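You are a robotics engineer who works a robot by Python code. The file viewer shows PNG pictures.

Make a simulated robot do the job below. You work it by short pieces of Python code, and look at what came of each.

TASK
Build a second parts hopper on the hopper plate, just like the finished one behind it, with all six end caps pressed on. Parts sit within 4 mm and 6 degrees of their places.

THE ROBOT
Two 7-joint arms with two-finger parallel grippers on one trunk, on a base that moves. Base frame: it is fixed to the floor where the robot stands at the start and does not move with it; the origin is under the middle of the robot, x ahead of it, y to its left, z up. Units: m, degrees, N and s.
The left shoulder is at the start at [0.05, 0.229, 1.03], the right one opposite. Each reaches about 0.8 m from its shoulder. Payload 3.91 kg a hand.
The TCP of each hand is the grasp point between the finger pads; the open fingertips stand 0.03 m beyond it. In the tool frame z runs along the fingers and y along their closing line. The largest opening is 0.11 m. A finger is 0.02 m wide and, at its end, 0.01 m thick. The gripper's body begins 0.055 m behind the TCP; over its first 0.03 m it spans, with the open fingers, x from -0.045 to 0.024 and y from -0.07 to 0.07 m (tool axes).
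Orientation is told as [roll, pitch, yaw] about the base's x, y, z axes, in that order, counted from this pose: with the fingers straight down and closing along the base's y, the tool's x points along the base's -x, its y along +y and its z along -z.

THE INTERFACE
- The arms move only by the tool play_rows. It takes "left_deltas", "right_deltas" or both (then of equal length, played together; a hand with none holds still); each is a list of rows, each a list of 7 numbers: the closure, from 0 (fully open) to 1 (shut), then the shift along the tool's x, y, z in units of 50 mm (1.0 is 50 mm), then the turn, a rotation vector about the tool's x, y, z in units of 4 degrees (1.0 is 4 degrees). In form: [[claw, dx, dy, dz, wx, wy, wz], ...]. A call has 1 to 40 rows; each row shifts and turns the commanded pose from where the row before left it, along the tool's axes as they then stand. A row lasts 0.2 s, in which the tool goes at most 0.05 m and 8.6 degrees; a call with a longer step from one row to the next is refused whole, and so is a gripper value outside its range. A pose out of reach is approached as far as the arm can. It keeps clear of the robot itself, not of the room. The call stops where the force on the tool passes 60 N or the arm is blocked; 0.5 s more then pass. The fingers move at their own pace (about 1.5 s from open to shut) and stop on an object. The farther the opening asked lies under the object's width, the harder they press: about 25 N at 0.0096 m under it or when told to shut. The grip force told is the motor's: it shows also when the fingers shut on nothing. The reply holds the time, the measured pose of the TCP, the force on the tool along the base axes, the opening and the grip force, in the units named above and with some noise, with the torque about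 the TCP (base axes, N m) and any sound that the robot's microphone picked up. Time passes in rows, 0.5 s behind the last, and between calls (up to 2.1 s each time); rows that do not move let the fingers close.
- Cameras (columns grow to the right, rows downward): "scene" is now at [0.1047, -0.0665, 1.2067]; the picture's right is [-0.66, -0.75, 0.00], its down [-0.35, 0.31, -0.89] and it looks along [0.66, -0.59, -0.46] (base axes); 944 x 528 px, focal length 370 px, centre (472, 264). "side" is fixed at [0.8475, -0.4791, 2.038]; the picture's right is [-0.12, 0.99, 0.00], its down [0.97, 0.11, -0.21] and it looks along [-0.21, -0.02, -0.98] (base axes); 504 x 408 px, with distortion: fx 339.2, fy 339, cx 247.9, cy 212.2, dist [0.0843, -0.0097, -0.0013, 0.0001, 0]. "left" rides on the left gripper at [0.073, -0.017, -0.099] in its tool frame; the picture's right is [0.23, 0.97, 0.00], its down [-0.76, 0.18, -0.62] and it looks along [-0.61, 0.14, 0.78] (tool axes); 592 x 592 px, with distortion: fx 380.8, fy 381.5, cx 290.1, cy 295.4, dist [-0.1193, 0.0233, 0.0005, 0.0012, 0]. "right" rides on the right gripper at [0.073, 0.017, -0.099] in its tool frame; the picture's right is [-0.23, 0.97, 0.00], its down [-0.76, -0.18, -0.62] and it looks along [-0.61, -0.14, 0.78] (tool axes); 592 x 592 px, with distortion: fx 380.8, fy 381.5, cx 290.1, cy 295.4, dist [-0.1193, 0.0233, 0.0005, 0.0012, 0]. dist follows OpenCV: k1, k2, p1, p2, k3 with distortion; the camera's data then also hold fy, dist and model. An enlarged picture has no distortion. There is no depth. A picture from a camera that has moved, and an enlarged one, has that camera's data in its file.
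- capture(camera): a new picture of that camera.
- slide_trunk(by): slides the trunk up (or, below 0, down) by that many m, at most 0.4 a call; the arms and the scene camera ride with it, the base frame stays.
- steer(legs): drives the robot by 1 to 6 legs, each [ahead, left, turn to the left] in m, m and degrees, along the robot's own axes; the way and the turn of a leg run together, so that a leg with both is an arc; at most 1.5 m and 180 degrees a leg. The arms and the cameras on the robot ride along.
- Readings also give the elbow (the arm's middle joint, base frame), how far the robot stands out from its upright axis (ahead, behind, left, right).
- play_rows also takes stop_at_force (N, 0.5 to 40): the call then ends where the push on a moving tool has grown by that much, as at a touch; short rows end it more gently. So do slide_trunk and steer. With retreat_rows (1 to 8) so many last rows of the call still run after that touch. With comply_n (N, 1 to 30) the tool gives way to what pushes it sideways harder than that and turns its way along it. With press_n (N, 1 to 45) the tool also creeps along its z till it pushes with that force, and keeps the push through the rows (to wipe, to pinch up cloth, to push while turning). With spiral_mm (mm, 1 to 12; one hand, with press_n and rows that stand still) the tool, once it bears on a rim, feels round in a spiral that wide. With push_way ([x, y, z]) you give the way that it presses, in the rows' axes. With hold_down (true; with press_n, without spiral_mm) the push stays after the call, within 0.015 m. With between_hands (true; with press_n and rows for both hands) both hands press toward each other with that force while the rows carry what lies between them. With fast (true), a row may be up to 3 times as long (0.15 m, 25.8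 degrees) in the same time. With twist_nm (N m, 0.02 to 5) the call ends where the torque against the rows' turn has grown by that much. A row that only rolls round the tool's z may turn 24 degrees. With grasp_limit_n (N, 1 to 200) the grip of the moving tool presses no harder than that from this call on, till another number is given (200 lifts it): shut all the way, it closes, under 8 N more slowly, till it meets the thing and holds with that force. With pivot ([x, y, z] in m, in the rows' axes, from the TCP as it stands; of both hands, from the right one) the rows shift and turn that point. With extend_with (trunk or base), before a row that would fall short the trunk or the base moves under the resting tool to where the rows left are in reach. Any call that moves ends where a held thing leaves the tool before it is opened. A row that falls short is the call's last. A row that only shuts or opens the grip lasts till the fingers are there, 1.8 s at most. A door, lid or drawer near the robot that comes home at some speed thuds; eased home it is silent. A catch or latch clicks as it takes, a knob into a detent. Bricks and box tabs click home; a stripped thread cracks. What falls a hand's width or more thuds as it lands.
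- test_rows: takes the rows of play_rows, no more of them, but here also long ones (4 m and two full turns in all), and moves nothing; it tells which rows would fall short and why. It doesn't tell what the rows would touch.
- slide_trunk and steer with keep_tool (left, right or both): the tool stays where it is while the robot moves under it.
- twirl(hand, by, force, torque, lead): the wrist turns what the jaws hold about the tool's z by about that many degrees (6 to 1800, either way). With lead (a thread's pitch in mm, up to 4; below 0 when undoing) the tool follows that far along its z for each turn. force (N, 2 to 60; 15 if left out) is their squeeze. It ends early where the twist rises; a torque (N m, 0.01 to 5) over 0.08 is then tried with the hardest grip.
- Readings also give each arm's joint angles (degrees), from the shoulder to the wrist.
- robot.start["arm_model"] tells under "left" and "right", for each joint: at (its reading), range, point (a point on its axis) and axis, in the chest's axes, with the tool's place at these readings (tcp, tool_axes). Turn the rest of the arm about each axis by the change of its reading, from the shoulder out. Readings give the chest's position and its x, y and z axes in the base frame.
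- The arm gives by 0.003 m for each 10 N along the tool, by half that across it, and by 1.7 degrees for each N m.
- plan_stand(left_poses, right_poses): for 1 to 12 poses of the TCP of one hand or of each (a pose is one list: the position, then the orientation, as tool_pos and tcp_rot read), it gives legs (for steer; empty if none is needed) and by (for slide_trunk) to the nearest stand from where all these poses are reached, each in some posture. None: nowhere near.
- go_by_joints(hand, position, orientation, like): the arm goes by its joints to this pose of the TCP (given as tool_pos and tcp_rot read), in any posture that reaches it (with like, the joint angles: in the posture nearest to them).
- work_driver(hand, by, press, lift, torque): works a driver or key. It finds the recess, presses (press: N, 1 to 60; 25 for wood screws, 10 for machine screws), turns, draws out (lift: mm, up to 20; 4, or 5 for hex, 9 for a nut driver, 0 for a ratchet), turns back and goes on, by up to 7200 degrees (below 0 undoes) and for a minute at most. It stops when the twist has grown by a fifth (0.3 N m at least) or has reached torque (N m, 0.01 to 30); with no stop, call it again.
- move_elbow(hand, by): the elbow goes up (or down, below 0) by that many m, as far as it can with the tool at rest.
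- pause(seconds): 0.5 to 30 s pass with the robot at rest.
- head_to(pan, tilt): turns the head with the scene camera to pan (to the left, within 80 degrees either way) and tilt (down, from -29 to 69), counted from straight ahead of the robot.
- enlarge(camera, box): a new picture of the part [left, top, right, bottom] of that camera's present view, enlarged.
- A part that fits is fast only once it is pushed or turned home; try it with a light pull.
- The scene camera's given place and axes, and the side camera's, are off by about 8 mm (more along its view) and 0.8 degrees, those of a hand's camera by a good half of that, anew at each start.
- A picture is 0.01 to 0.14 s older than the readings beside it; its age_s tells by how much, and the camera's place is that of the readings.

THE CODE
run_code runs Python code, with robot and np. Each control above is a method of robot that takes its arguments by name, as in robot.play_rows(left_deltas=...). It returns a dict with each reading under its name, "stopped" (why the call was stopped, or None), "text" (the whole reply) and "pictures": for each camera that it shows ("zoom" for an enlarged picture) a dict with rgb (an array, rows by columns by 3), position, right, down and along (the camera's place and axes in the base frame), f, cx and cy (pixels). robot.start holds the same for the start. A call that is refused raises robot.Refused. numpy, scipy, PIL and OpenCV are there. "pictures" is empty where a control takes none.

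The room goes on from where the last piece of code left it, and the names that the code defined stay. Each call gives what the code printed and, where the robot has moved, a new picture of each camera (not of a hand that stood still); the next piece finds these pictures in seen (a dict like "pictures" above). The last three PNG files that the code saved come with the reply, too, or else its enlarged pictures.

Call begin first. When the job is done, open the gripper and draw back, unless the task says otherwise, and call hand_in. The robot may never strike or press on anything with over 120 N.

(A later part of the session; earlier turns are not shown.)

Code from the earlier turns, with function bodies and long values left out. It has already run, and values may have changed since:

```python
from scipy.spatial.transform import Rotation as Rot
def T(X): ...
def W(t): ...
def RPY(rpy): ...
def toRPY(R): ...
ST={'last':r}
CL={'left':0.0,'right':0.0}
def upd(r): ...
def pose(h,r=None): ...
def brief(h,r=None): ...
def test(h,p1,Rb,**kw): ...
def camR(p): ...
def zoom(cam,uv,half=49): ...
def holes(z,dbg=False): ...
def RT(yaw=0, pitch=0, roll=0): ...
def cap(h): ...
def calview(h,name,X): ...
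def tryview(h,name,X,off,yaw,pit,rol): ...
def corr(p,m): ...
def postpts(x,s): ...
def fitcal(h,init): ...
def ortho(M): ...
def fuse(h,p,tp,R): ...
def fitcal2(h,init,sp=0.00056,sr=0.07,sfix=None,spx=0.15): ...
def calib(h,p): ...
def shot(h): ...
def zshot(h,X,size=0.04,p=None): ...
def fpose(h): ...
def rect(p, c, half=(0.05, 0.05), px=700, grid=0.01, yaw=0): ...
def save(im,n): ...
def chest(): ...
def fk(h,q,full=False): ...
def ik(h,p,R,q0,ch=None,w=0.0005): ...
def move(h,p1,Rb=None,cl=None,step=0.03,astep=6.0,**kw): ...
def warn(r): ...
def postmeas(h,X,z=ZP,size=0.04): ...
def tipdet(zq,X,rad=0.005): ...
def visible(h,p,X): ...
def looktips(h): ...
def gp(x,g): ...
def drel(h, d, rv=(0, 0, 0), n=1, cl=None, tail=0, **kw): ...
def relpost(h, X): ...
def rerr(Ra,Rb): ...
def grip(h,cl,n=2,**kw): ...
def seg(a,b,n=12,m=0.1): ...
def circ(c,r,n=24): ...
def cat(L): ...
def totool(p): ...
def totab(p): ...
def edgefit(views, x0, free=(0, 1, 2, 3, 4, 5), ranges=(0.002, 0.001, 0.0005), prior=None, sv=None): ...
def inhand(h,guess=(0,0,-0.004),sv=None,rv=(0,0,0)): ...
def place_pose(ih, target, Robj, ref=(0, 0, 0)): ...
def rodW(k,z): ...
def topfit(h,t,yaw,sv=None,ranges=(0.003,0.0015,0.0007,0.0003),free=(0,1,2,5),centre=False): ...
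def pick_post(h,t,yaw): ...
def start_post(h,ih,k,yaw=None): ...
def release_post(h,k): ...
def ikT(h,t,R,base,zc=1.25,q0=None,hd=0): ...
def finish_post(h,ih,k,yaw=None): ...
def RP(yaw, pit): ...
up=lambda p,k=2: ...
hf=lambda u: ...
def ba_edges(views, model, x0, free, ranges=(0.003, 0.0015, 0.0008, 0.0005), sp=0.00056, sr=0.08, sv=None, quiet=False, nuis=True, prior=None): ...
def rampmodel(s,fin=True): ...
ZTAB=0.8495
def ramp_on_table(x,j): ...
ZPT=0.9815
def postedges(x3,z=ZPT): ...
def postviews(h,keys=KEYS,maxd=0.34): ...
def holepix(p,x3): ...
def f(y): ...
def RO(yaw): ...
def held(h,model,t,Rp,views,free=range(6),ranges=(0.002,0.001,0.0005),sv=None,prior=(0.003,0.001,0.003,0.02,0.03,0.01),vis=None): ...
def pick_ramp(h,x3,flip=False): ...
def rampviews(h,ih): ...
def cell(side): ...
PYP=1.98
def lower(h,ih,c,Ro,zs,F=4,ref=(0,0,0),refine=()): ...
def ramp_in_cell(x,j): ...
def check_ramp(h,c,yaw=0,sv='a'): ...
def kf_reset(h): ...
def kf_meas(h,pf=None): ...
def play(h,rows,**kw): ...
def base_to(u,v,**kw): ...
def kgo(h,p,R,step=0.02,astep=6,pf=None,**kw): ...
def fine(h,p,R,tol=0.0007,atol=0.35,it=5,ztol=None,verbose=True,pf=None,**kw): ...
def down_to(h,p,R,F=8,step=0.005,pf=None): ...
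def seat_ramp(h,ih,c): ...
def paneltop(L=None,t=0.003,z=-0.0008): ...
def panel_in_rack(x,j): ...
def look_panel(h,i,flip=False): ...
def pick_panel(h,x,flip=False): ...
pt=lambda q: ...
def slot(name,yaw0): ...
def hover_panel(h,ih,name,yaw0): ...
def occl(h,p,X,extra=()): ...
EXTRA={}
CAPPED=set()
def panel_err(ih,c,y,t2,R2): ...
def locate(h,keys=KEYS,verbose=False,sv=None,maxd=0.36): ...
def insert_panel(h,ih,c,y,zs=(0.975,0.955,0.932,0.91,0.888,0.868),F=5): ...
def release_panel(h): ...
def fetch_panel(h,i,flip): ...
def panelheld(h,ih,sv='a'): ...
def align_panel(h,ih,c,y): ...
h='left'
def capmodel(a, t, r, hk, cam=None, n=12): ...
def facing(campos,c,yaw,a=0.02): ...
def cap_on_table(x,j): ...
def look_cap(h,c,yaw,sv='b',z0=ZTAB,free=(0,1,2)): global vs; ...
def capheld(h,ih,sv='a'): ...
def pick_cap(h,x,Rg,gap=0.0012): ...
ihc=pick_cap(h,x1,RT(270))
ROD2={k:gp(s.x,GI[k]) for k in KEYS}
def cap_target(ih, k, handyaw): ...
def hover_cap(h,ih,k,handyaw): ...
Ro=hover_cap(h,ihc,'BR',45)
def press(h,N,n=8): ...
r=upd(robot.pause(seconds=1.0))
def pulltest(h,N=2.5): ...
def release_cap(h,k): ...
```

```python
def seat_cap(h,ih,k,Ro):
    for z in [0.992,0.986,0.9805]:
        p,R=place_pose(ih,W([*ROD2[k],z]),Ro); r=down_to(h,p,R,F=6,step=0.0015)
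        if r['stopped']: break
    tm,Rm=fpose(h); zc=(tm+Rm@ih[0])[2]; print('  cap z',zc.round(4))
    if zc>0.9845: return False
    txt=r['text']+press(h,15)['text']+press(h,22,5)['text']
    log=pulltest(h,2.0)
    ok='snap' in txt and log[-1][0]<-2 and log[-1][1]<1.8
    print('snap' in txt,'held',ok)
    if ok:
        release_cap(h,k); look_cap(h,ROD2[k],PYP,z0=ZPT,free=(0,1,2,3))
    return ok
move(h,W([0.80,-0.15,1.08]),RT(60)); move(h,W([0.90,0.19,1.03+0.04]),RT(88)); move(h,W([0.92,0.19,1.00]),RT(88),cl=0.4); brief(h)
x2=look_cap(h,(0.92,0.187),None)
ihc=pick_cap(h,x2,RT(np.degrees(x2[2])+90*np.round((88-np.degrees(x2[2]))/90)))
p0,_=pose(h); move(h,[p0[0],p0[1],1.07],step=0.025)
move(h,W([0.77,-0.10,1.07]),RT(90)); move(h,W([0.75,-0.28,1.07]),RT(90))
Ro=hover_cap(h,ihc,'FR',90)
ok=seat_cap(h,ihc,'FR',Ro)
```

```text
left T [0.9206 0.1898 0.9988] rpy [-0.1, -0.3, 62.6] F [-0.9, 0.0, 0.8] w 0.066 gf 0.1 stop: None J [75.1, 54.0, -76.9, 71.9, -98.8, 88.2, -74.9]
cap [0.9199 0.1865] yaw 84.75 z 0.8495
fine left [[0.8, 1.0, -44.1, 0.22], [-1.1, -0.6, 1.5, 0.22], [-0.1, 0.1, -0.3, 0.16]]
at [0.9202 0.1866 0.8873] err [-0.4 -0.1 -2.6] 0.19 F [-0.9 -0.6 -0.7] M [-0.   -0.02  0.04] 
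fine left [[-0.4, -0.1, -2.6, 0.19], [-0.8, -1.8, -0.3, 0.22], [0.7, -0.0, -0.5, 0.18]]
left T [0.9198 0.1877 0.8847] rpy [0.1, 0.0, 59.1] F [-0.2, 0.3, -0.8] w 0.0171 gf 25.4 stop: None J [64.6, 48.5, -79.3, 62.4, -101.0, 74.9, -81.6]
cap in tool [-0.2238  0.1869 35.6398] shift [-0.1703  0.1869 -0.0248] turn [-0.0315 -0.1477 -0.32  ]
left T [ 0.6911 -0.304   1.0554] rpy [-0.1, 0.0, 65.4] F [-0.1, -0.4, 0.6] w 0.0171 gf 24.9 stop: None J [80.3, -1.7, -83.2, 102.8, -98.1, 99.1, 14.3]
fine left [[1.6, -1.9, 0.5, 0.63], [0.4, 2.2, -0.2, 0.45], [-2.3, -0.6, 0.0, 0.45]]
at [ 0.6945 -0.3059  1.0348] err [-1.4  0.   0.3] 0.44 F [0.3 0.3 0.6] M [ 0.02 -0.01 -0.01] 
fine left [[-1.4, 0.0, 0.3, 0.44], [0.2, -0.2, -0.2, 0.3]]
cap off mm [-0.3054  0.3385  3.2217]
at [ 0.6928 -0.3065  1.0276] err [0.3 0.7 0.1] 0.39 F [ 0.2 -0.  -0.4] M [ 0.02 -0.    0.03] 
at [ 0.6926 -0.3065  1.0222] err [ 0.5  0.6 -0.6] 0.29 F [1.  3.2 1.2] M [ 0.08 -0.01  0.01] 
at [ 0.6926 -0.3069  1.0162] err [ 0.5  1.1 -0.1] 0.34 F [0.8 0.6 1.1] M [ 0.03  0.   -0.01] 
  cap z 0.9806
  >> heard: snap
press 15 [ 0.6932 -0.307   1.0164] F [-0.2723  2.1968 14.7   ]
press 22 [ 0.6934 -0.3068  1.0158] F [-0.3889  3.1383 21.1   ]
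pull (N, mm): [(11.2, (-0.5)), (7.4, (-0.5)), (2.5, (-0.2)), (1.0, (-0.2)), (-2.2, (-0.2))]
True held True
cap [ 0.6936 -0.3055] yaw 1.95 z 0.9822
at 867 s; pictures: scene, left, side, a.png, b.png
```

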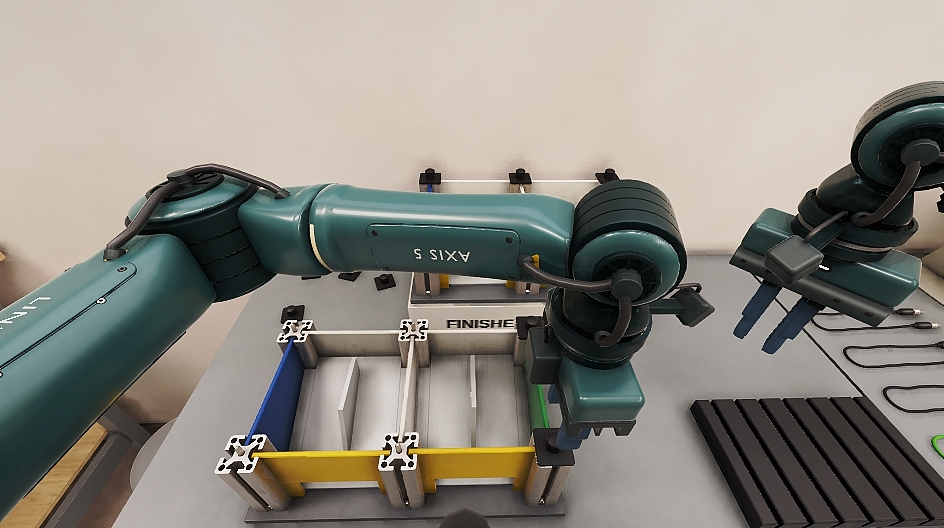

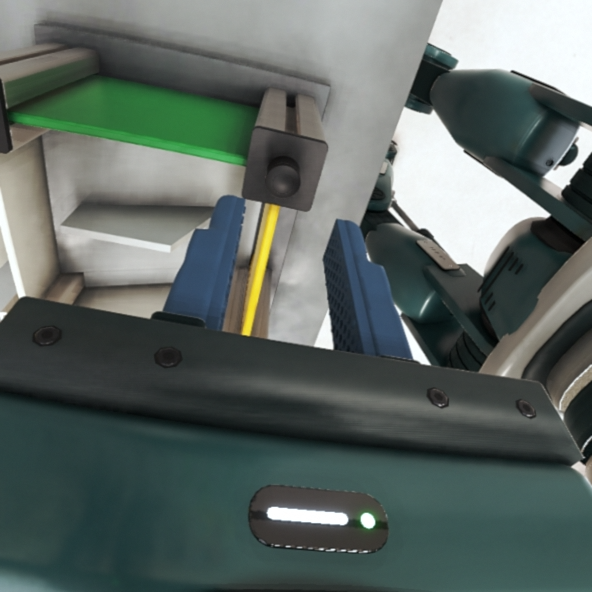

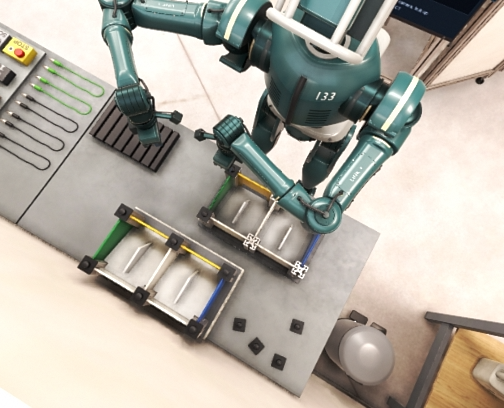

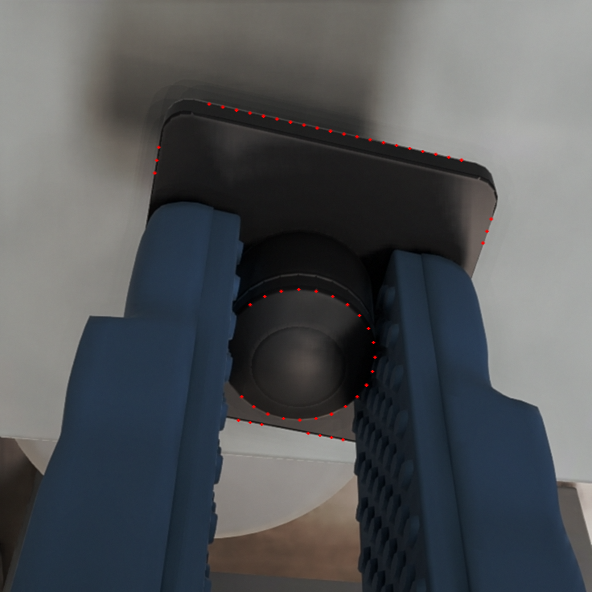

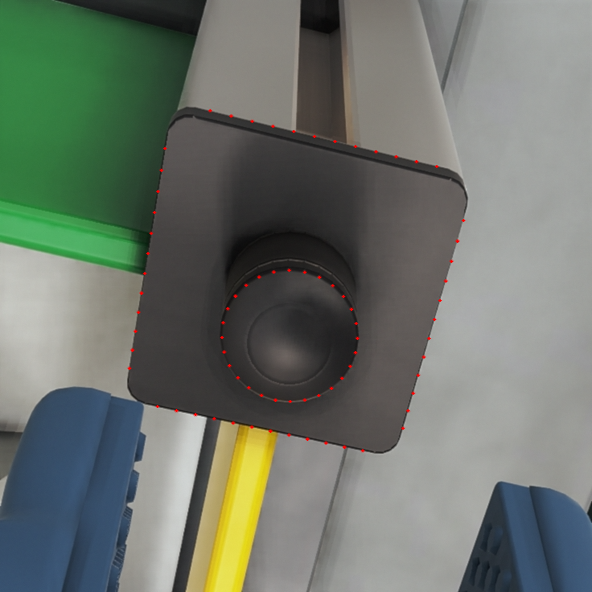

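```python
move(h,W([0.78,-0.15,1.09]),RT(90)); move(h,W([0.84,0.02,1.09]),RT(90))
base_to(0.448,-0.10)
move(h,W([0.99,0.14,1.07]),RT(95)); move(h,W([0.997,0.14,1.00]),RT(95),cl=0.4); brief(h)
pk=shot(h)
x3=look_cap(h,(0.997,0.137),None)
ihc=pick_cap(h,x3,RT(np.degrees(x3[2])+90*np.round((95-np.degrees(x3[2]))/90)))
p0,_=pose(h); move(h,[p0[0],p0[1],1.07],step=0.025)
move(h,W([0.85,0.05,1.07]),RT(30)); move(h,W([0.84,-0.11,1.07]),RT(2))
Ro=hover_cap(h,ihc,'BM',2)
ok=seat_cap(h,ihc,'BM',Ro)
```

```text
base [ 0.4493 -0.0966  1.2476] [0.3628, -0.2811, -25.5]
left T [0.9964 0.1368 1.0003] rpy [-0.3, 0.1, 69.8] F [0.3, -0.3, 0.3] w 0.0661 gf 0.1 stop: None J [77.9, 37.7, -81.0, 76.8, -99.7, 89.1, -46.4]
cap [0.9989 0.1353] yaw 14.28 z 0.8495
fine left [[-2.4, 0.7, -45.6, 0.09], [-0.9, -3.5, 2.9, 0.08], [1.0, 1.5, -0.8, 0.14], [-0.2, 1.1, -1.4, 0.15]]
at [0.9986 0.1335 0.8866] err [ 0.3  1.8 -1.9] 0.08 F [ 0.2  0.1 -0.2] M [0.01 0.   0.01] 
fine left [[0.3, 1.8, -1.9, 0.08], [0.2, 0.6, -1.4, 0.18], [0.1, -0.9, -0.1, 0.18]]
left T [0.9991 0.1363 0.8842] rpy [0.0, 0.1, 78.7] F [0.1, -0.7, -0.2] w 0.0171 gf 25.2 stop: None J [67.7, 33.1, -83.9, 67.1, -105.0, 77.0, -41.2]
cap in tool [-1.3772  0.1929 35.5616] shift [-2.1834  0.1929  0.2862] turn [-0.0557 -0.0851 -0.0331]
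left T [ 0.8564 -0.129   1.0574] rpy [-0.5, 0.3, -23.5] F [-0.2, -0.2, -0.5] w 0.0171 gf 24.7 stop: None J [84.0, 9.7, -83.1, 94.2, -95.2, 95.9, -94.3]
fine left [[-1.0, -0.6, -0.9, 0.44], [-0.8, -1.0, 0.7, 0.35], [0.6, 0.3, 1.0, 0.26]]
at [ 0.8542 -0.1315  1.034 ] err [1.3 1.1 1.1] 0.4 F [-1.  -0.2  0. ] M [ 0.02 -0.01  0.01] 
fine left [[1.3, 1.1, 1.1, 0.4], [0.4, 0.3, 0.4, 0.31]]
locate ['BL'] [ 0.6199 -0.3234 -0.8588] [-0.0186 -0.0187  0.0244]
cap off mm [-0.4457 -0.5091  2.6347]
at [ 0.8555 -0.1312  1.028 ] err [ 0.1  0.8 -0.4] 0.17 F [1.8 0.6 1.7] M [-0.01 -0.06 -0.01] 
at [ 0.8557 -0.1314  1.0215] err [-0.2  1.   0. ] 0.15 F [1.7 0.1 0.8] M [-0.01 -0.08  0.01] 
at [ 0.8565 -0.1306  1.0172] err [-1.   0.2 -1.1] 0.14 F [0.4 0.5 5. ] M [ 0.08 -0.01  0.03] 
  cap z 0.9816
  >> heard: snap
press 15 [ 0.8553 -0.1306  1.0175] F [ 0.94    2.4426 14.9   ]
press 22 [ 0.8554 -0.1301  1.016 ] F [-0.264   2.6439 23.5   ]
pull (N, mm): [(12.5, (0.2)), (8.4, (0.2)), (4.1, (-0.3)), (1.5, (-0.3)), (-0.7, (-0.3)), (-1.1, (-0.3)), (-5.4, (-0.3))]
True held True
cap [ 0.8575 -0.1305] yaw 1.91 z 0.9821
at 912 s; pictures: scene, right, left, side, a.png, b.png
```

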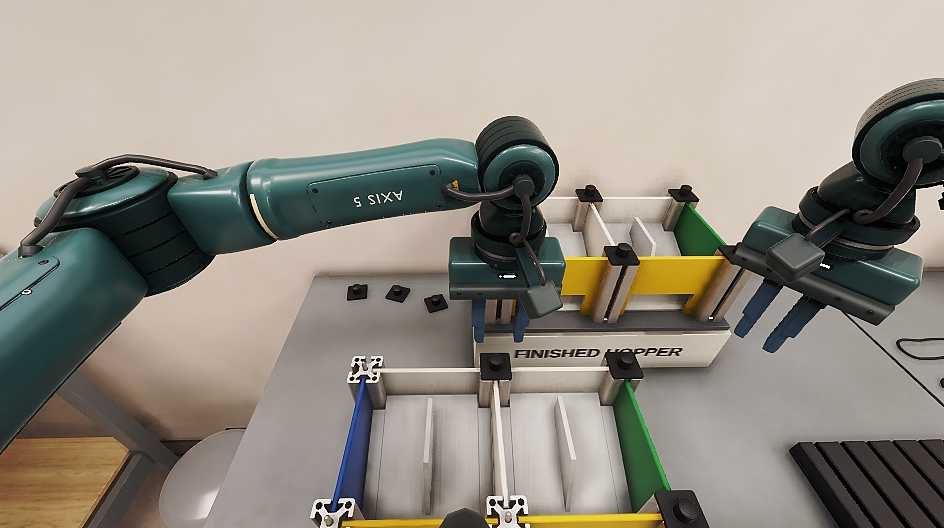

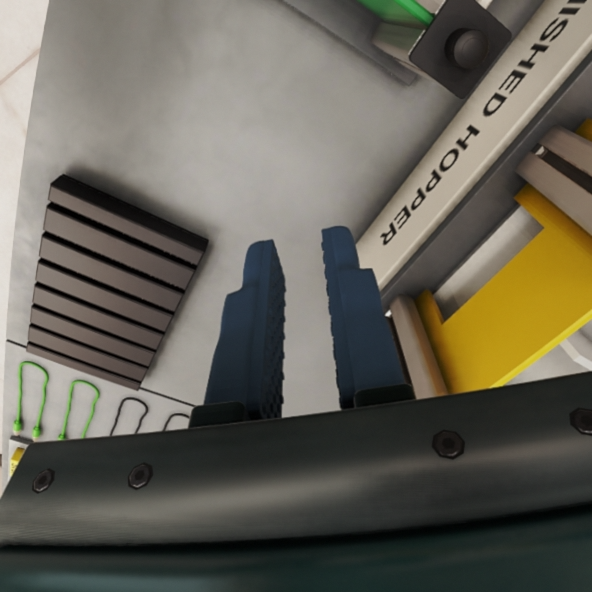

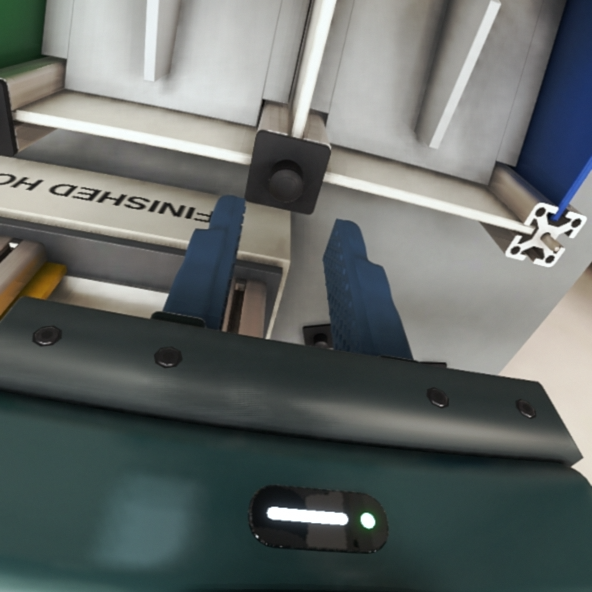

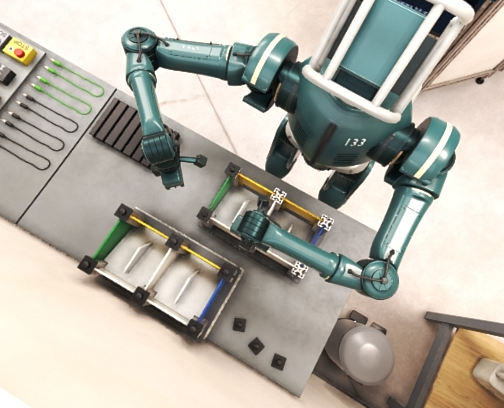

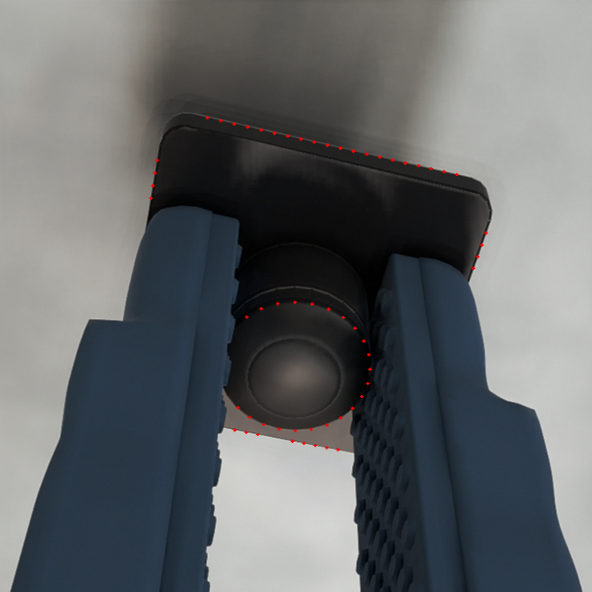

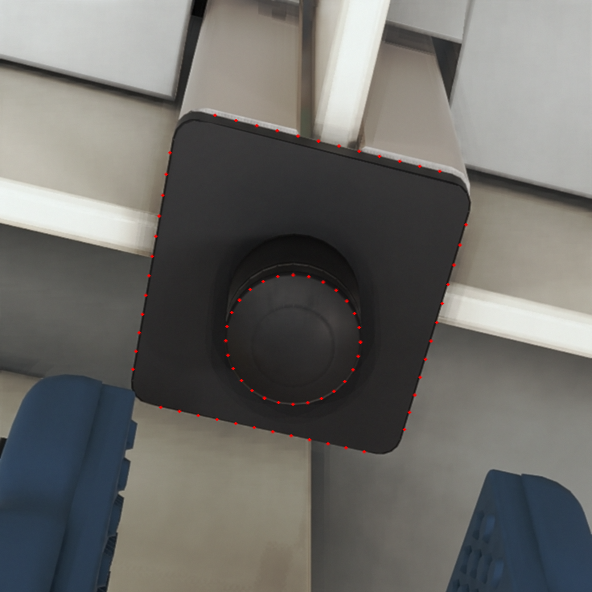

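```python
move(h,W([0.85,0.08,1.09]),RT(60),astep=8); move(h,W([0.93,0.13,1.07]),RT(170),astep=8)
move(h,W([1.05,0.11,1.0]),RP(170,-28),cl=0.4,stop_at_force=8); brief(h)
pk=shot(h); save(rect(pk,[1.08,0.06,0.8495],(0.14,0.18),grid=0.02,px=900),'a')
```

```text
left T [1.0483 0.109  0.9982] rpy [0.1, 27.9, 144.3] F [0.0, 0.1, -0.1] w 0.0661 gf 0.0 stop: None J [73.7, 41.1, -79.9, 86.7, -118.9, 65.9, 38.2]
at 924 s; pictures: scene, left, side, a.png
```

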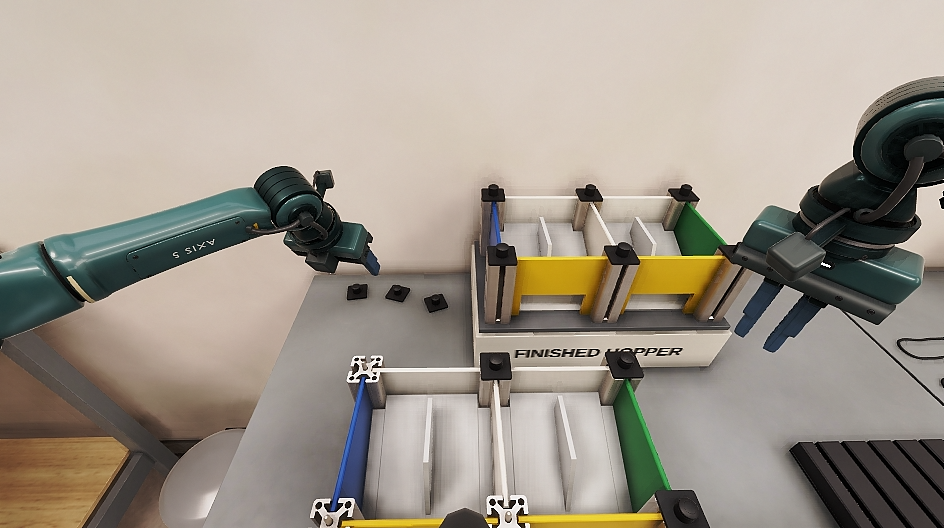

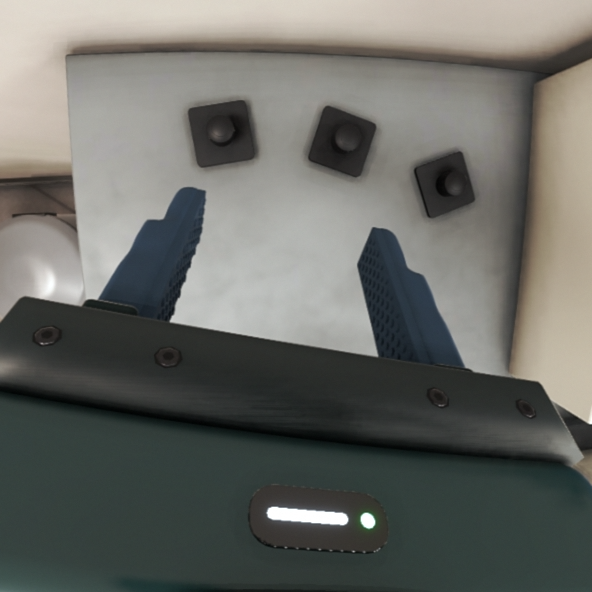

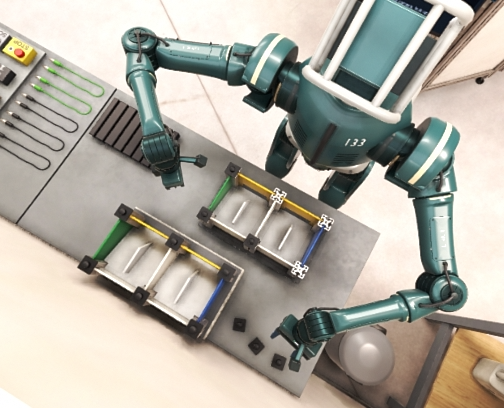

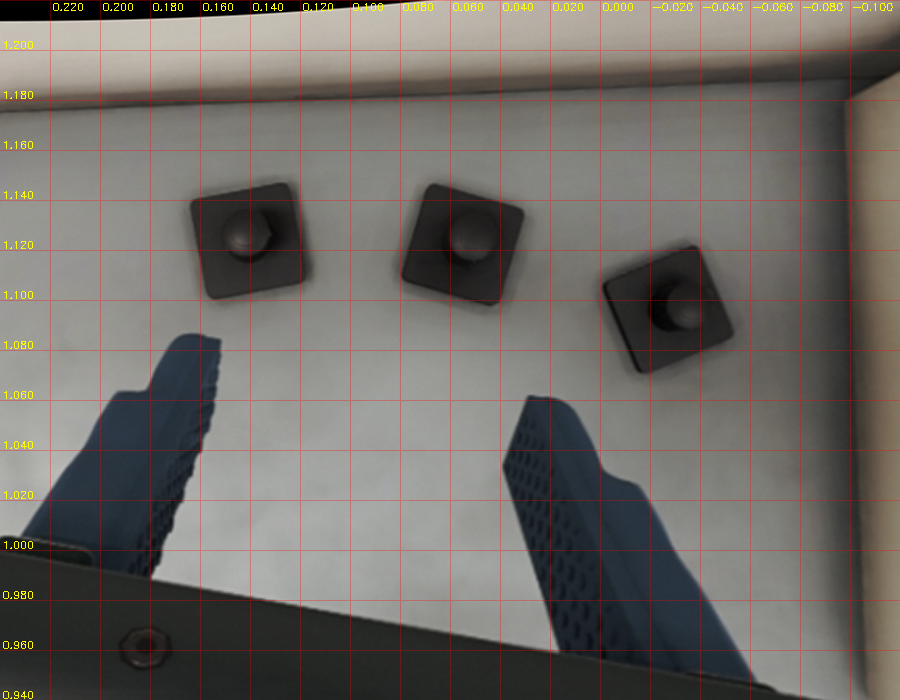

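```python
xs=[look_cap(h,c_,None) for c_ in [(1.1225,0.139),(1.1215,0.055),(1.096,-0.026)]]
def shuttle(h,x,Rg,spot,Rput=None):
    ih=pick_cap(h,x,Rg)
    Ro=RO(np.degrees(x[2])) if Rput is None else Rput@Rg.T@RO(np.degrees(x[2]))
    p,R=place_pose(ih,W([*spot,ZTAB+0.035]),Ro); move(h,p,R,step=0.02,stop_at_force=8)
    p,R=place_pose(ih,W([*spot,ZTAB+0.006]),Ro); down_to(h,p,R,F=4,step=0.005)
    p,R=place_pose(ih,W([*spot,ZTAB-0.002]),Ro); down_to(h,p,R,F=3,step=0.0015)
    grip(h,0.68); drel(h,(0,0,0.06),n=4)
    Rw=Rot.from_euler('z',25.5,degrees=True).as_matrix()@Ro
    return look_cap(h,spot,np.degrees(np.arctan2(Rw[1,0],Rw[0,0])))
xa=shuttle(h,xs[0],RP(175,-28),(0.98,0.16))
```

```text
cap [1.123  0.1405] yaw 10.93 z 0.8495
cap [1.1216 0.0553] yaw 73.73 z 0.8495
cap [ 1.0978 -0.0253] yaw 22.95 z 0.8495
fine left [[-0.4, 2.3, -46.6, 0.3], [0.7, -2.3, -0.4, 0.23], [0.1, -0.5, 0.4, 0.45], [0.6, -0.7, 0.7, 0.47]]
at [1.1128 0.1417 0.8862] err [-0.5 -0.2 -0.3] 0.37 F [-0.3  0.5 -0.3] M [0.01 0.04 0.  ] 
fine left [[-0.5, -0.2, -0.3, 0.37]]
left T [1.1117 0.1415 0.8859] rpy [0.1, 28.4, 149.2] F [-0.6, -0.6, -0.4] w 0.0169 gf 25.2 stop: None J [65.6, 28.2, -80.5, 54.7, -119.3, 49.9, 27.4]
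cap in tool [-7.8424  0.1171 36.4766] shift [ 0.2092  0.1171 -0.7816] turn [ 0.0125 -0.8922  0.223 ]
at [0.9688 0.1617 0.8901] err [ 0.6 -0.5  1.2] 0.27 F [ 0.3  0.5 -0.5] M [-0.01  0.   -0.05] 
  >> stopped in row 5 (left hand): the force on the tool changed by as much as was asked; the commanded pose now lies on the row's line, as far along as the tool got
at [0.9706 0.1623 0.8851] err [-1.2 -1.  -1.9] 0.29 F [-0.7  1.  -0.6] M [-0.02  0.05  0.02] STOP
cap [0.9808 0.161 ] yaw 10.72 z 0.8495
at 947 s; pictures: scene, left, side, a.png, b.png
```

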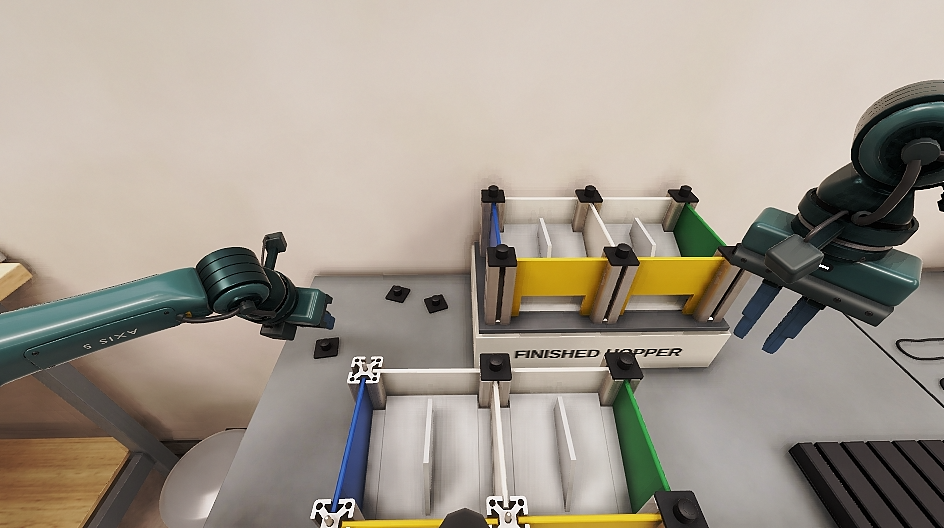

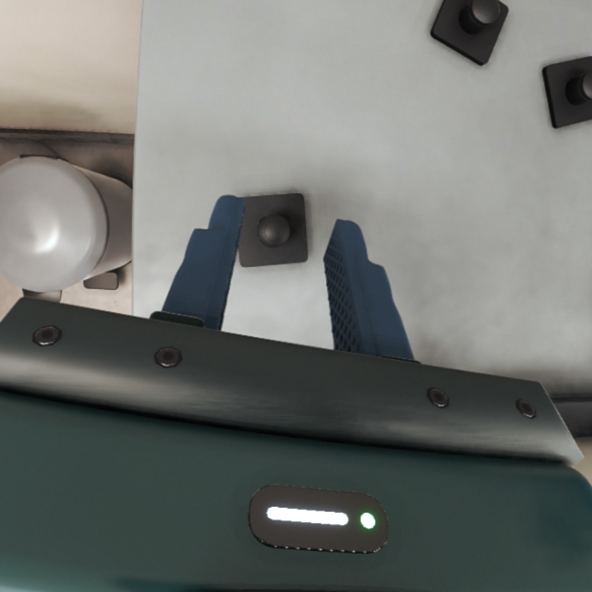

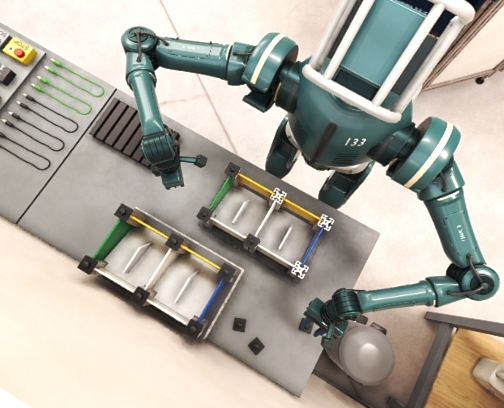

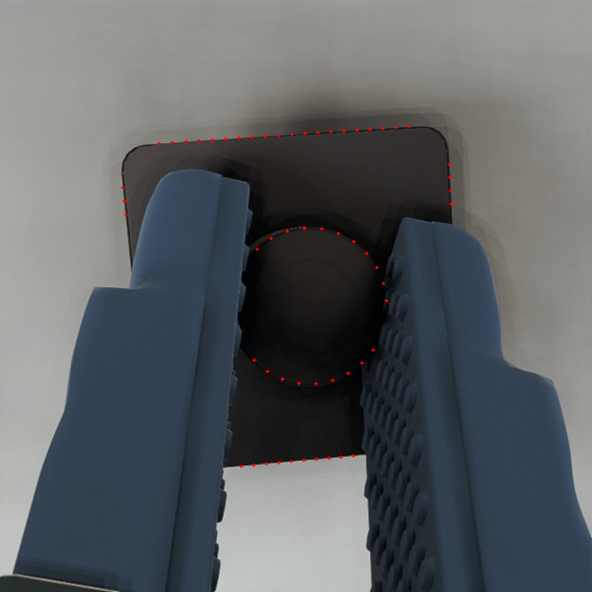

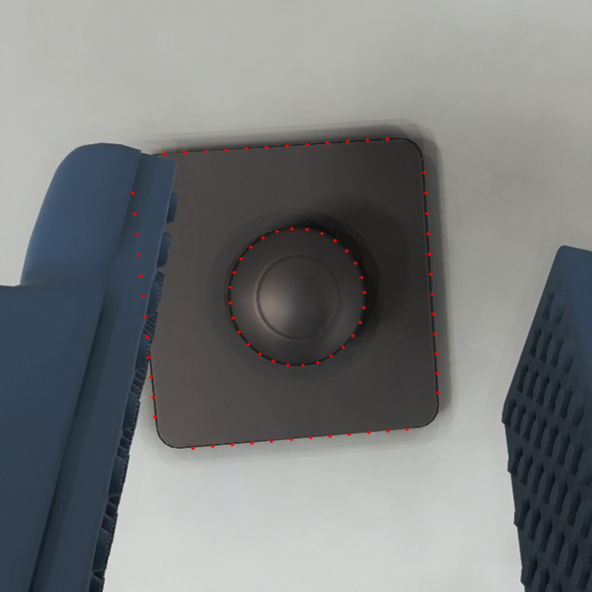

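```python
Rg=RT(np.degrees(xa[2])+90*np.round((190-np.degrees(xa[2]))/90))
move(h,W([xa[0],xa[1],0.96]),Rg,astep=5); xa=look_cap(h,xa[:2],np.degrees(xa[2]))
ihc=pick_cap(h,xa,Rg)
p0,_=pose(h); move(h,[p0[0],p0[1],1.07],step=0.025)
move(h,W([0.86,0.08,1.07]),RT(182))
Ro=hover_cap(h,ihc,'BL',182)
ok=seat_cap(h,ihc,'BL',Ro)
```

```text
cap [0.9806 0.1616] yaw 10.77 z 0.8495
fine left [[0.6, 1.3, -43.5, 0.36], [1.3, -0.1, -0.6, 0.15], [-0.1, 1.0, 0.2, 0.04]]
at [0.9807 0.1615 0.884 ] err [-0.1  0.2  0.7] 0.13 F [ 0.  -0.3  1.5] M [-0.03 -0.05  0.03] 
fine left [[-0.1, 0.2, 0.7, 0.13]]
left T [0.9817 0.1626 0.8845] rpy [-0.1, 0.0, 165.3] F [-0.7, 0.0, 0.8] w 0.017 gf 25.2 stop: None J [63.7, 38.3, -78.6, 72.8, -108.1, 79.0, 44.7]
cap in tool [-0.5894  0.1945 34.7136] shift [-0.4942  0.1945  0.2035] turn [ 0.0668 -0.1266 -0.186 ]
left T [0.8514 0.0376 1.0519] rpy [0.3, 0.2, 156.3] F [0.0, 0.8, 0.6] w 0.017 gf 25.6 stop: None J [75.4, 39.1, -74.1, 113.9, -98.0, 100.2, 74.0]
fine left [[-0.3, 2.2, 1.9, 0.3], [-0.2, 1.1, -2.0, 0.32]]
at [0.8499 0.041  1.0348] err [ 1.6 -1.3 -0.6] 0.31 F [-0.1 -0.2 -0.4] M [-0.02  0.   -0.01] 
fine left [[1.6, -1.3, -0.6, 0.31], [1.0, 1.0, 0.2, 0.4], [-0.0, 0.4, 1.3, 0.2]]
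cap off mm [ 0.0904 -0.4444  1.6954]
at [0.8524 0.0385 1.0269] err [-0.9  1.2 -0.2] 0.3 F [-1.9 -0.   2. ] M [-0.01  0.09 -0.04] 
at [0.8515 0.0399 1.0203] err [-0.  -0.2  0.4] 0.19 F [-2.5 -0.6 -0.3] M [0.01 0.07 0.02] 
at [0.8513 0.0405 1.0167] err [ 0.2 -0.9 -1.4] 0.33 F [-2.9 -1.6  3.4] M [ 0.02  0.07 -0.01] 
  cap z 0.9819
  >> heard: snap
press 15 [0.8512 0.0396 1.0162] F [-2.8286 -0.5736 15.1   ]
press 22 [0.8512 0.0396 1.0162] F [-5.1768  0.633  22.    ]
pull (N, mm): [(10.1, (0.0)), (8.3, (0.0)), (5.1, (0.0)), (3.2, (0.4)), (0.6, (0.3)), (-1.4, (0.3)), (-3.2, (0.3))]
True held True
cap [0.8509 0.0389] yaw 2.24 z 0.9816
at 979 s; pictures: scene, left, side, a.png, b.png
```

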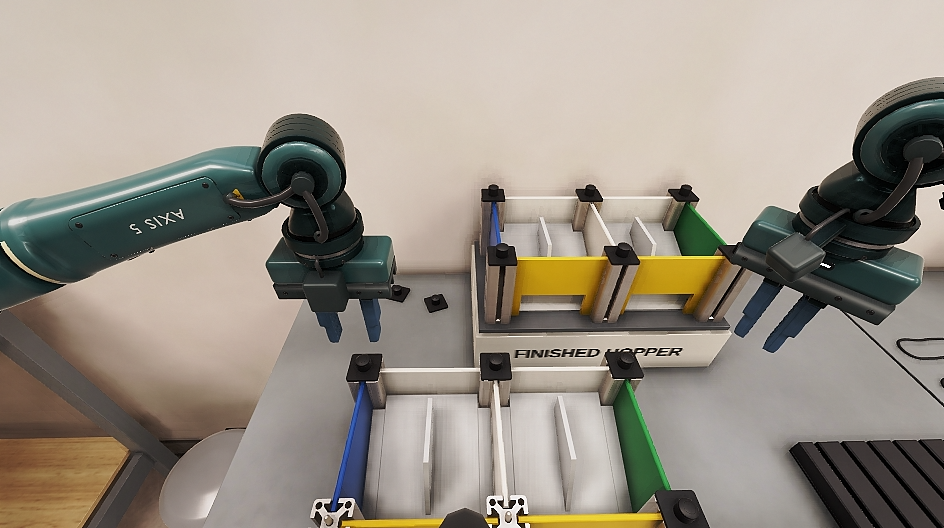

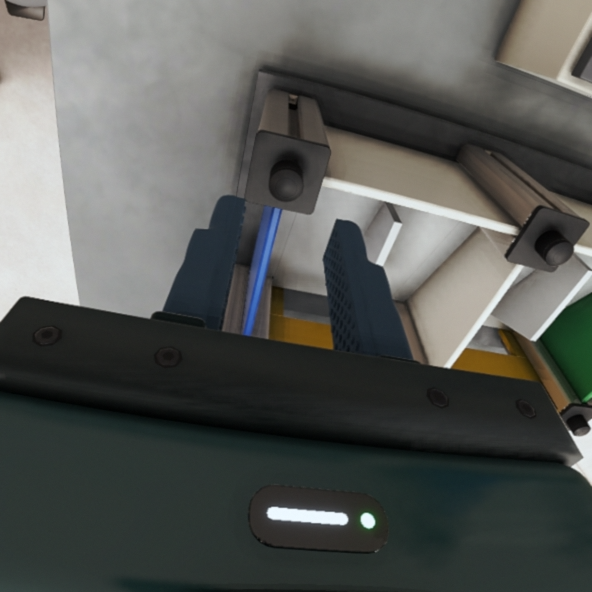

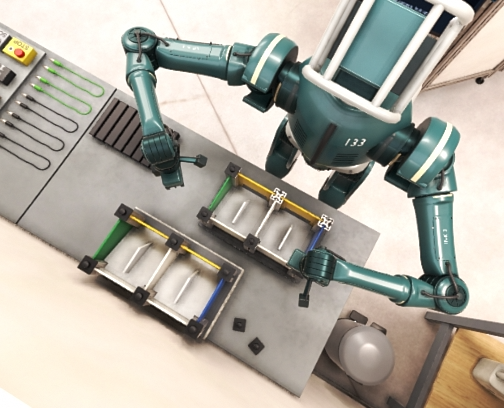

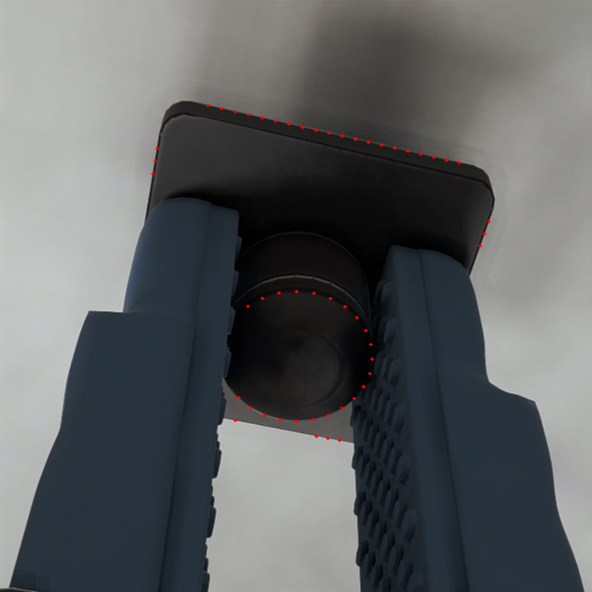

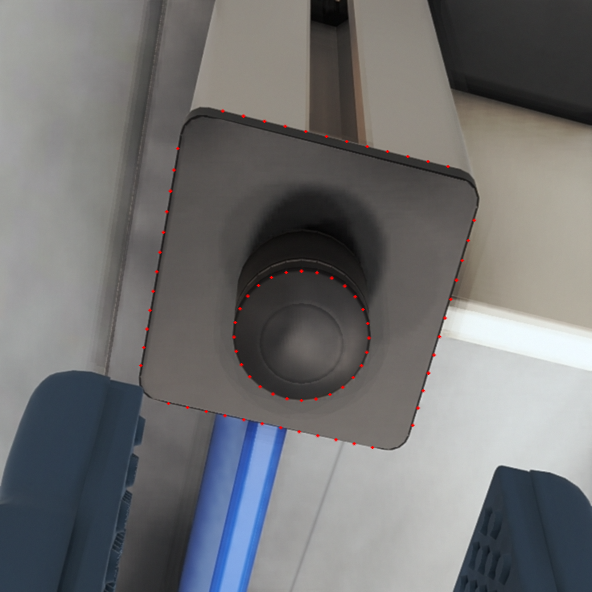

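```python
move(h,W([0.93,0.13,1.07]),RT(175)); move(h,W([1.06,0.075,1.0]),RP(170,-28),stop_at_force=8)
x5=look_cap(h,xs[1][:2],np.degrees(xs[1][2]))
xa=shuttle(h,x5,RP(170,-28),(0.90,0.175))
move(h,W([1.0,0.12,0.98]),RP(145,-28)); move(h,W([1.06,0.0,0.97]),RP(145,-28),stop_at_force=8); brief(h)
x4=look_cap(h,xs[2][:2],np.degrees(xs[2][2]))
zq=zoom('scene',(430,260),90); save(zq['rgb'],'a')
```

```text
cap [1.1218 0.0565] yaw 73.84 z 0.8495
fine left [[-1.2, -0.0, -45.7, 0.52], [-0.5, 0.9, 2.8, 0.2], [0.9, 1.1, -0.5, 0.19]]
at [1.1107 0.0577 0.8875] err [ 0.4  0.6 -1.6] 0.24 F [0.3 0.5 0.4] M [-0.01  0.   -0.02] 
fine left [[0.4, 0.6, -1.6, 0.24], [1.5, -0.2, 0.4, 0.19], [-0.2, 0.6, -0.2, 0.21]]
left T [1.1118 0.0572 0.8857] rpy [-0.2, 28.0, 144.6] F [0.2, 0.1, 0.0] w 0.017 gf 25.4 stop: None J [65.0, 19.5, -78.4, 53.3, -124.4, 53.1, 29.2]
cap in tool [-8.2441  0.2819 37.4657] shift [-0.3351  0.2819  0.1835] turn [ 0.1117 -0.3088  0.1137]
at [0.8911 0.1768 0.8912] err [-1.4  0.2  1.2] 0.37 F [ 0.5  0.5 -1.2] M [-0.04 -0.02 -0.03] 
  >> stopped in row 5 (left hand): the force on the tool changed by as much as was asked; the commanded pose now lies on the row's line, as far along as the tool got
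at [0.8894 0.1763 0.8868] err [ 0.3  0.8 -2.4] 0.29 F [-0.1 -0.4  0.4] M [0.01 0.03 0.01] STOP
cap [0.8997 0.1747] yaw 73.32 z 0.8495
left T [1.0623 0.0025 0.9699] rpy [-0.1, 28.5, 119.6] F [0.3, 0.1, 0.2] w 0.0346 gf 0.1 stop: None J [70.9, 27.3, -78.8, 75.3, -113.4, 60.0, 13.5]
cap [ 1.097  -0.0258] yaw 22.98 z 0.8495
at 1021 s; pictures: scene, left, side, b.png, a.png
```

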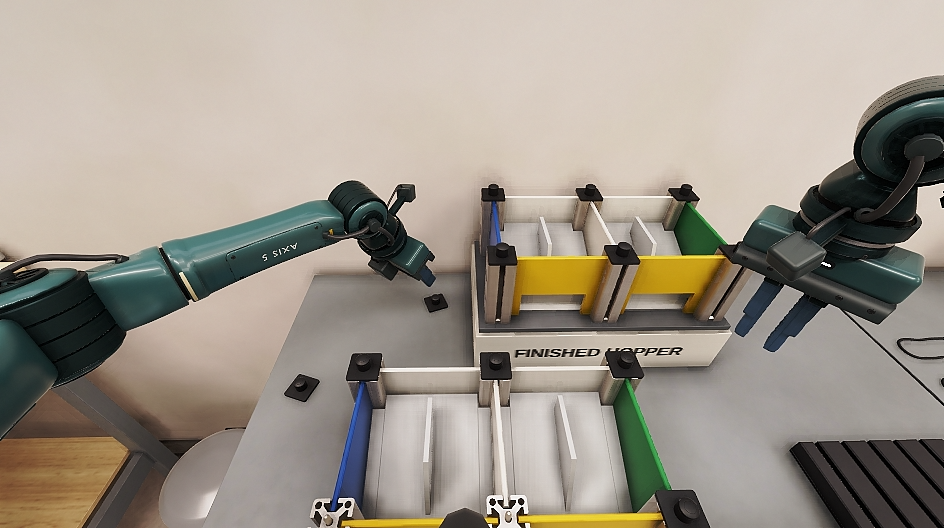

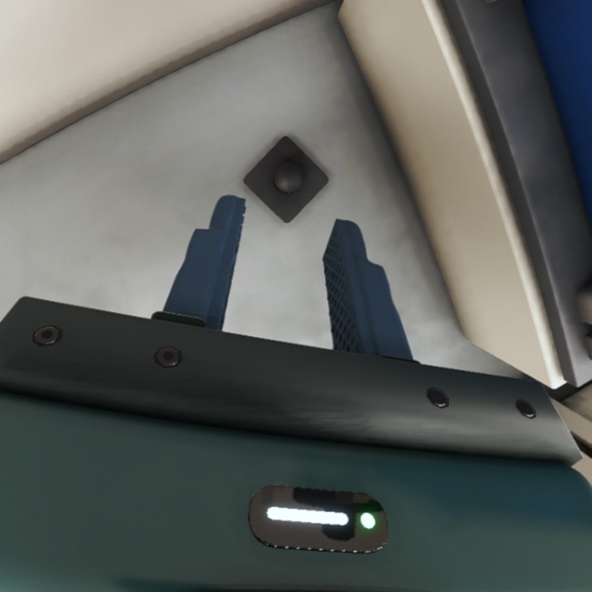

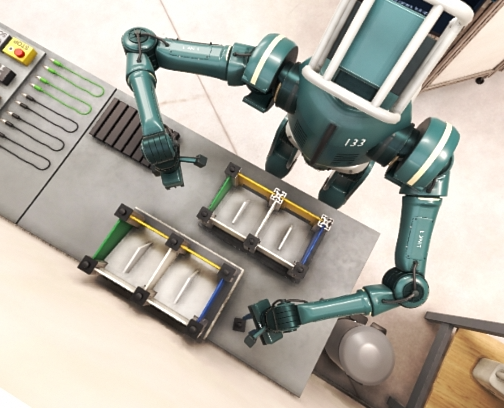

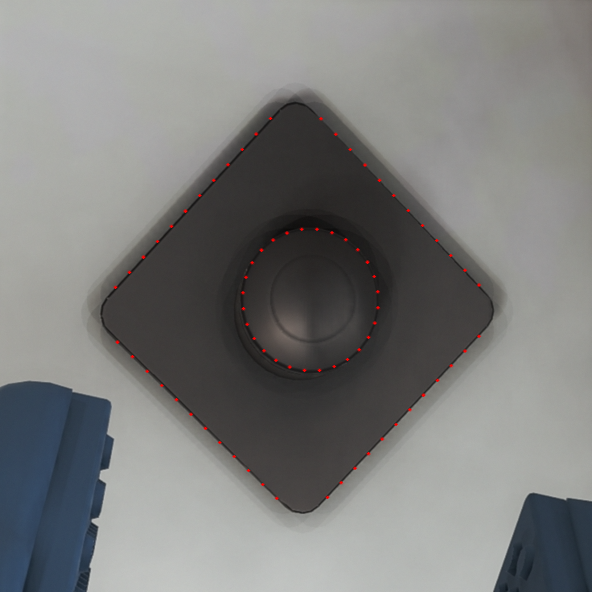

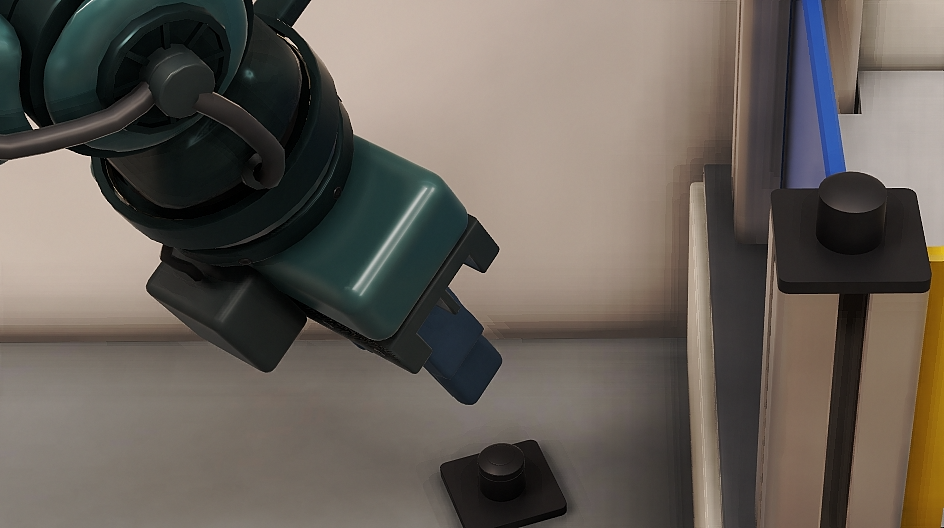

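```python
xb=shuttle(h,x4,RP(145,-28),(0.975,0.135))
move(h,W([0.96,0.15,1.07]),RT(120))
base_to(0.38,-0.10)
Rg=RT(np.degrees(xb[2])+90*np.round((110-np.degrees(xb[2]))/90))
move(h,W([xb[0],xb[1],1.0]),Rg,astep=5,cl=0.5); xb=look_cap(h,xb[:2],np.degrees(xb[2])); brief(h)
ihc=pick_cap(h,xb,Rg)
p0,_=pose(h); move(h,[p0[0],p0[1],1.07],step=0.025)
move(h,W([0.76,-0.08,1.07]),RT(92))
Ro=hover_cap(h,ihc,'FM',92)
ok=seat_cap(h,ihc,'FM',Ro)
```

```text
fine left [[1.6, -0.7, -46.1, 0.3], [-1.1, -1.7, 0.8, 0.34], [0.4, 0.1, 0.1, 0.51], [0.1, -0.2, 0.0, 0.46]]
at [ 1.0872 -0.0202  0.8853] err [1.  0.5 0.6] 0.11 F [ 0.5 -0.3  0.5] M [-0.03  0.01 -0.04] 
fine left [[1.0, 0.5, 0.6, 0.11]]
left T [ 1.0873 -0.0192  0.8852] rpy [0.1, 27.9, 119.6] F [0.4, 0.1, -1.0] w 0.0169 gf 25.1 stop: None J [65.3, 15.7, -80.2, 54.2, -113.0, 50.5, 4.2]
cap in tool [-8.267   0.1141 36.0974] shift [-1.4838  0.1141 -0.8541] turn [ 0.0244 -0.7465  0.0453]
at [0.9683 0.1397 0.89  ] err [-1.5  1.2  1.1] 0.16 F [ 0.3 -0.4 -0.3] M [-0.   -0.02  0.03] 
at [0.9659 0.1411 0.8857] err [ 0.9 -0.2 -2.5] 0.09 F [-0.3 -0.3  2.6] M [0.01 0.   0.02] 
cap [0.9762 0.1366] yaw 23.32 z 0.8495
base [ 0.3796 -0.1019  1.2505] [0.301, -0.2558, -25.6]
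cap [0.9773 0.1378] yaw 23.17 z 0.8495
left T [0.9769 0.1362 1.    ] rpy [0.3, -0.1, 87.6] F [-0.4, 0.3, 0.5] w 0.0546 gf 0.1 stop: None J [79.8, 28.8, -81.7, 57.7, -99.1, 88.3, -38.5]
fine left [[-0.8, -0.5, -45.1, 0.18], [-0.1, -0.4, 2.3, 0.35], [0.1, 0.4, -1.3, 0.17]]
at [0.976  0.1379 0.8857] err [ 1.3 -0.1 -1. ] 0.15 F [0.3 0.4 0.2] M [ 0.   -0.01  0.  ] 
fine left [[1.3, -0.1, -1.0, 0.15], [0.6, 0.8, -1.7, 0.25], [0.4, -0.7, 0.8, 0.22]]
left T [0.9772 0.1386 0.8844] rpy [-0.1, 0.1, 88.2] F [0.2, 0.4, 0.0] w 0.017 gf 25.3 stop: None J [69.9, 23.6, -84.0, 46.5, -102.0, 75.7, -43.0]
cap in tool [ 0.6446  0.2258 35.0697] shift [-0.0829  0.2258  0.6497] turn [-0.038   0.4391  0.1399]
left T [ 0.6876 -0.1392  1.0541] rpy [0.2, -0.5, 66.4] F [0.0, -0.5, -0.6] w 0.017 gf 25.3 stop: None J [81.5, 8.2, -83.6, 112.0, -95.7, 98.3, 14.7]
fine left [[-0.6, 4.4, 0.9, 0.45], [-0.4, -0.0, -0.4, 0.4], [0.6, -0.4, -0.8, 0.38]]
at [ 0.6879 -0.1354  1.035 ] err [-0.8 -0.1 -0.5] 0.42 F [ 1.   0.2 -0.5] M [-0.    0.01  0.01] 
fine left [[-0.8, -0.1, -0.5, 0.42], [-0.5, -1.4, 1.5, 0.35], [-0.1, -0.7, -0.4, 0.31], [-0.1, -0.7, -0.5, 0.32], [0.8, -0.3, -0.9, 0.24], [0.8, -0.3, -0.9, 0.17]]
cap off mm [-0.8241  0.3636  3.925 ]
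  >> stopped in row 6 (left hand): the force on the tool changed by as much as was asked; the commanded pose now lies on the row's line, as far along as the tool got
at [ 0.6872 -0.1357  1.0279] err [-0.   0.1 -0.8] 0.49 F [ 0.8 -1.8  1.6] M [-0.11  0.02  0.02] STOP
  cap z 0.9928
at 1073 s; pictures: scene, right, left, side, b.png, a.png
```

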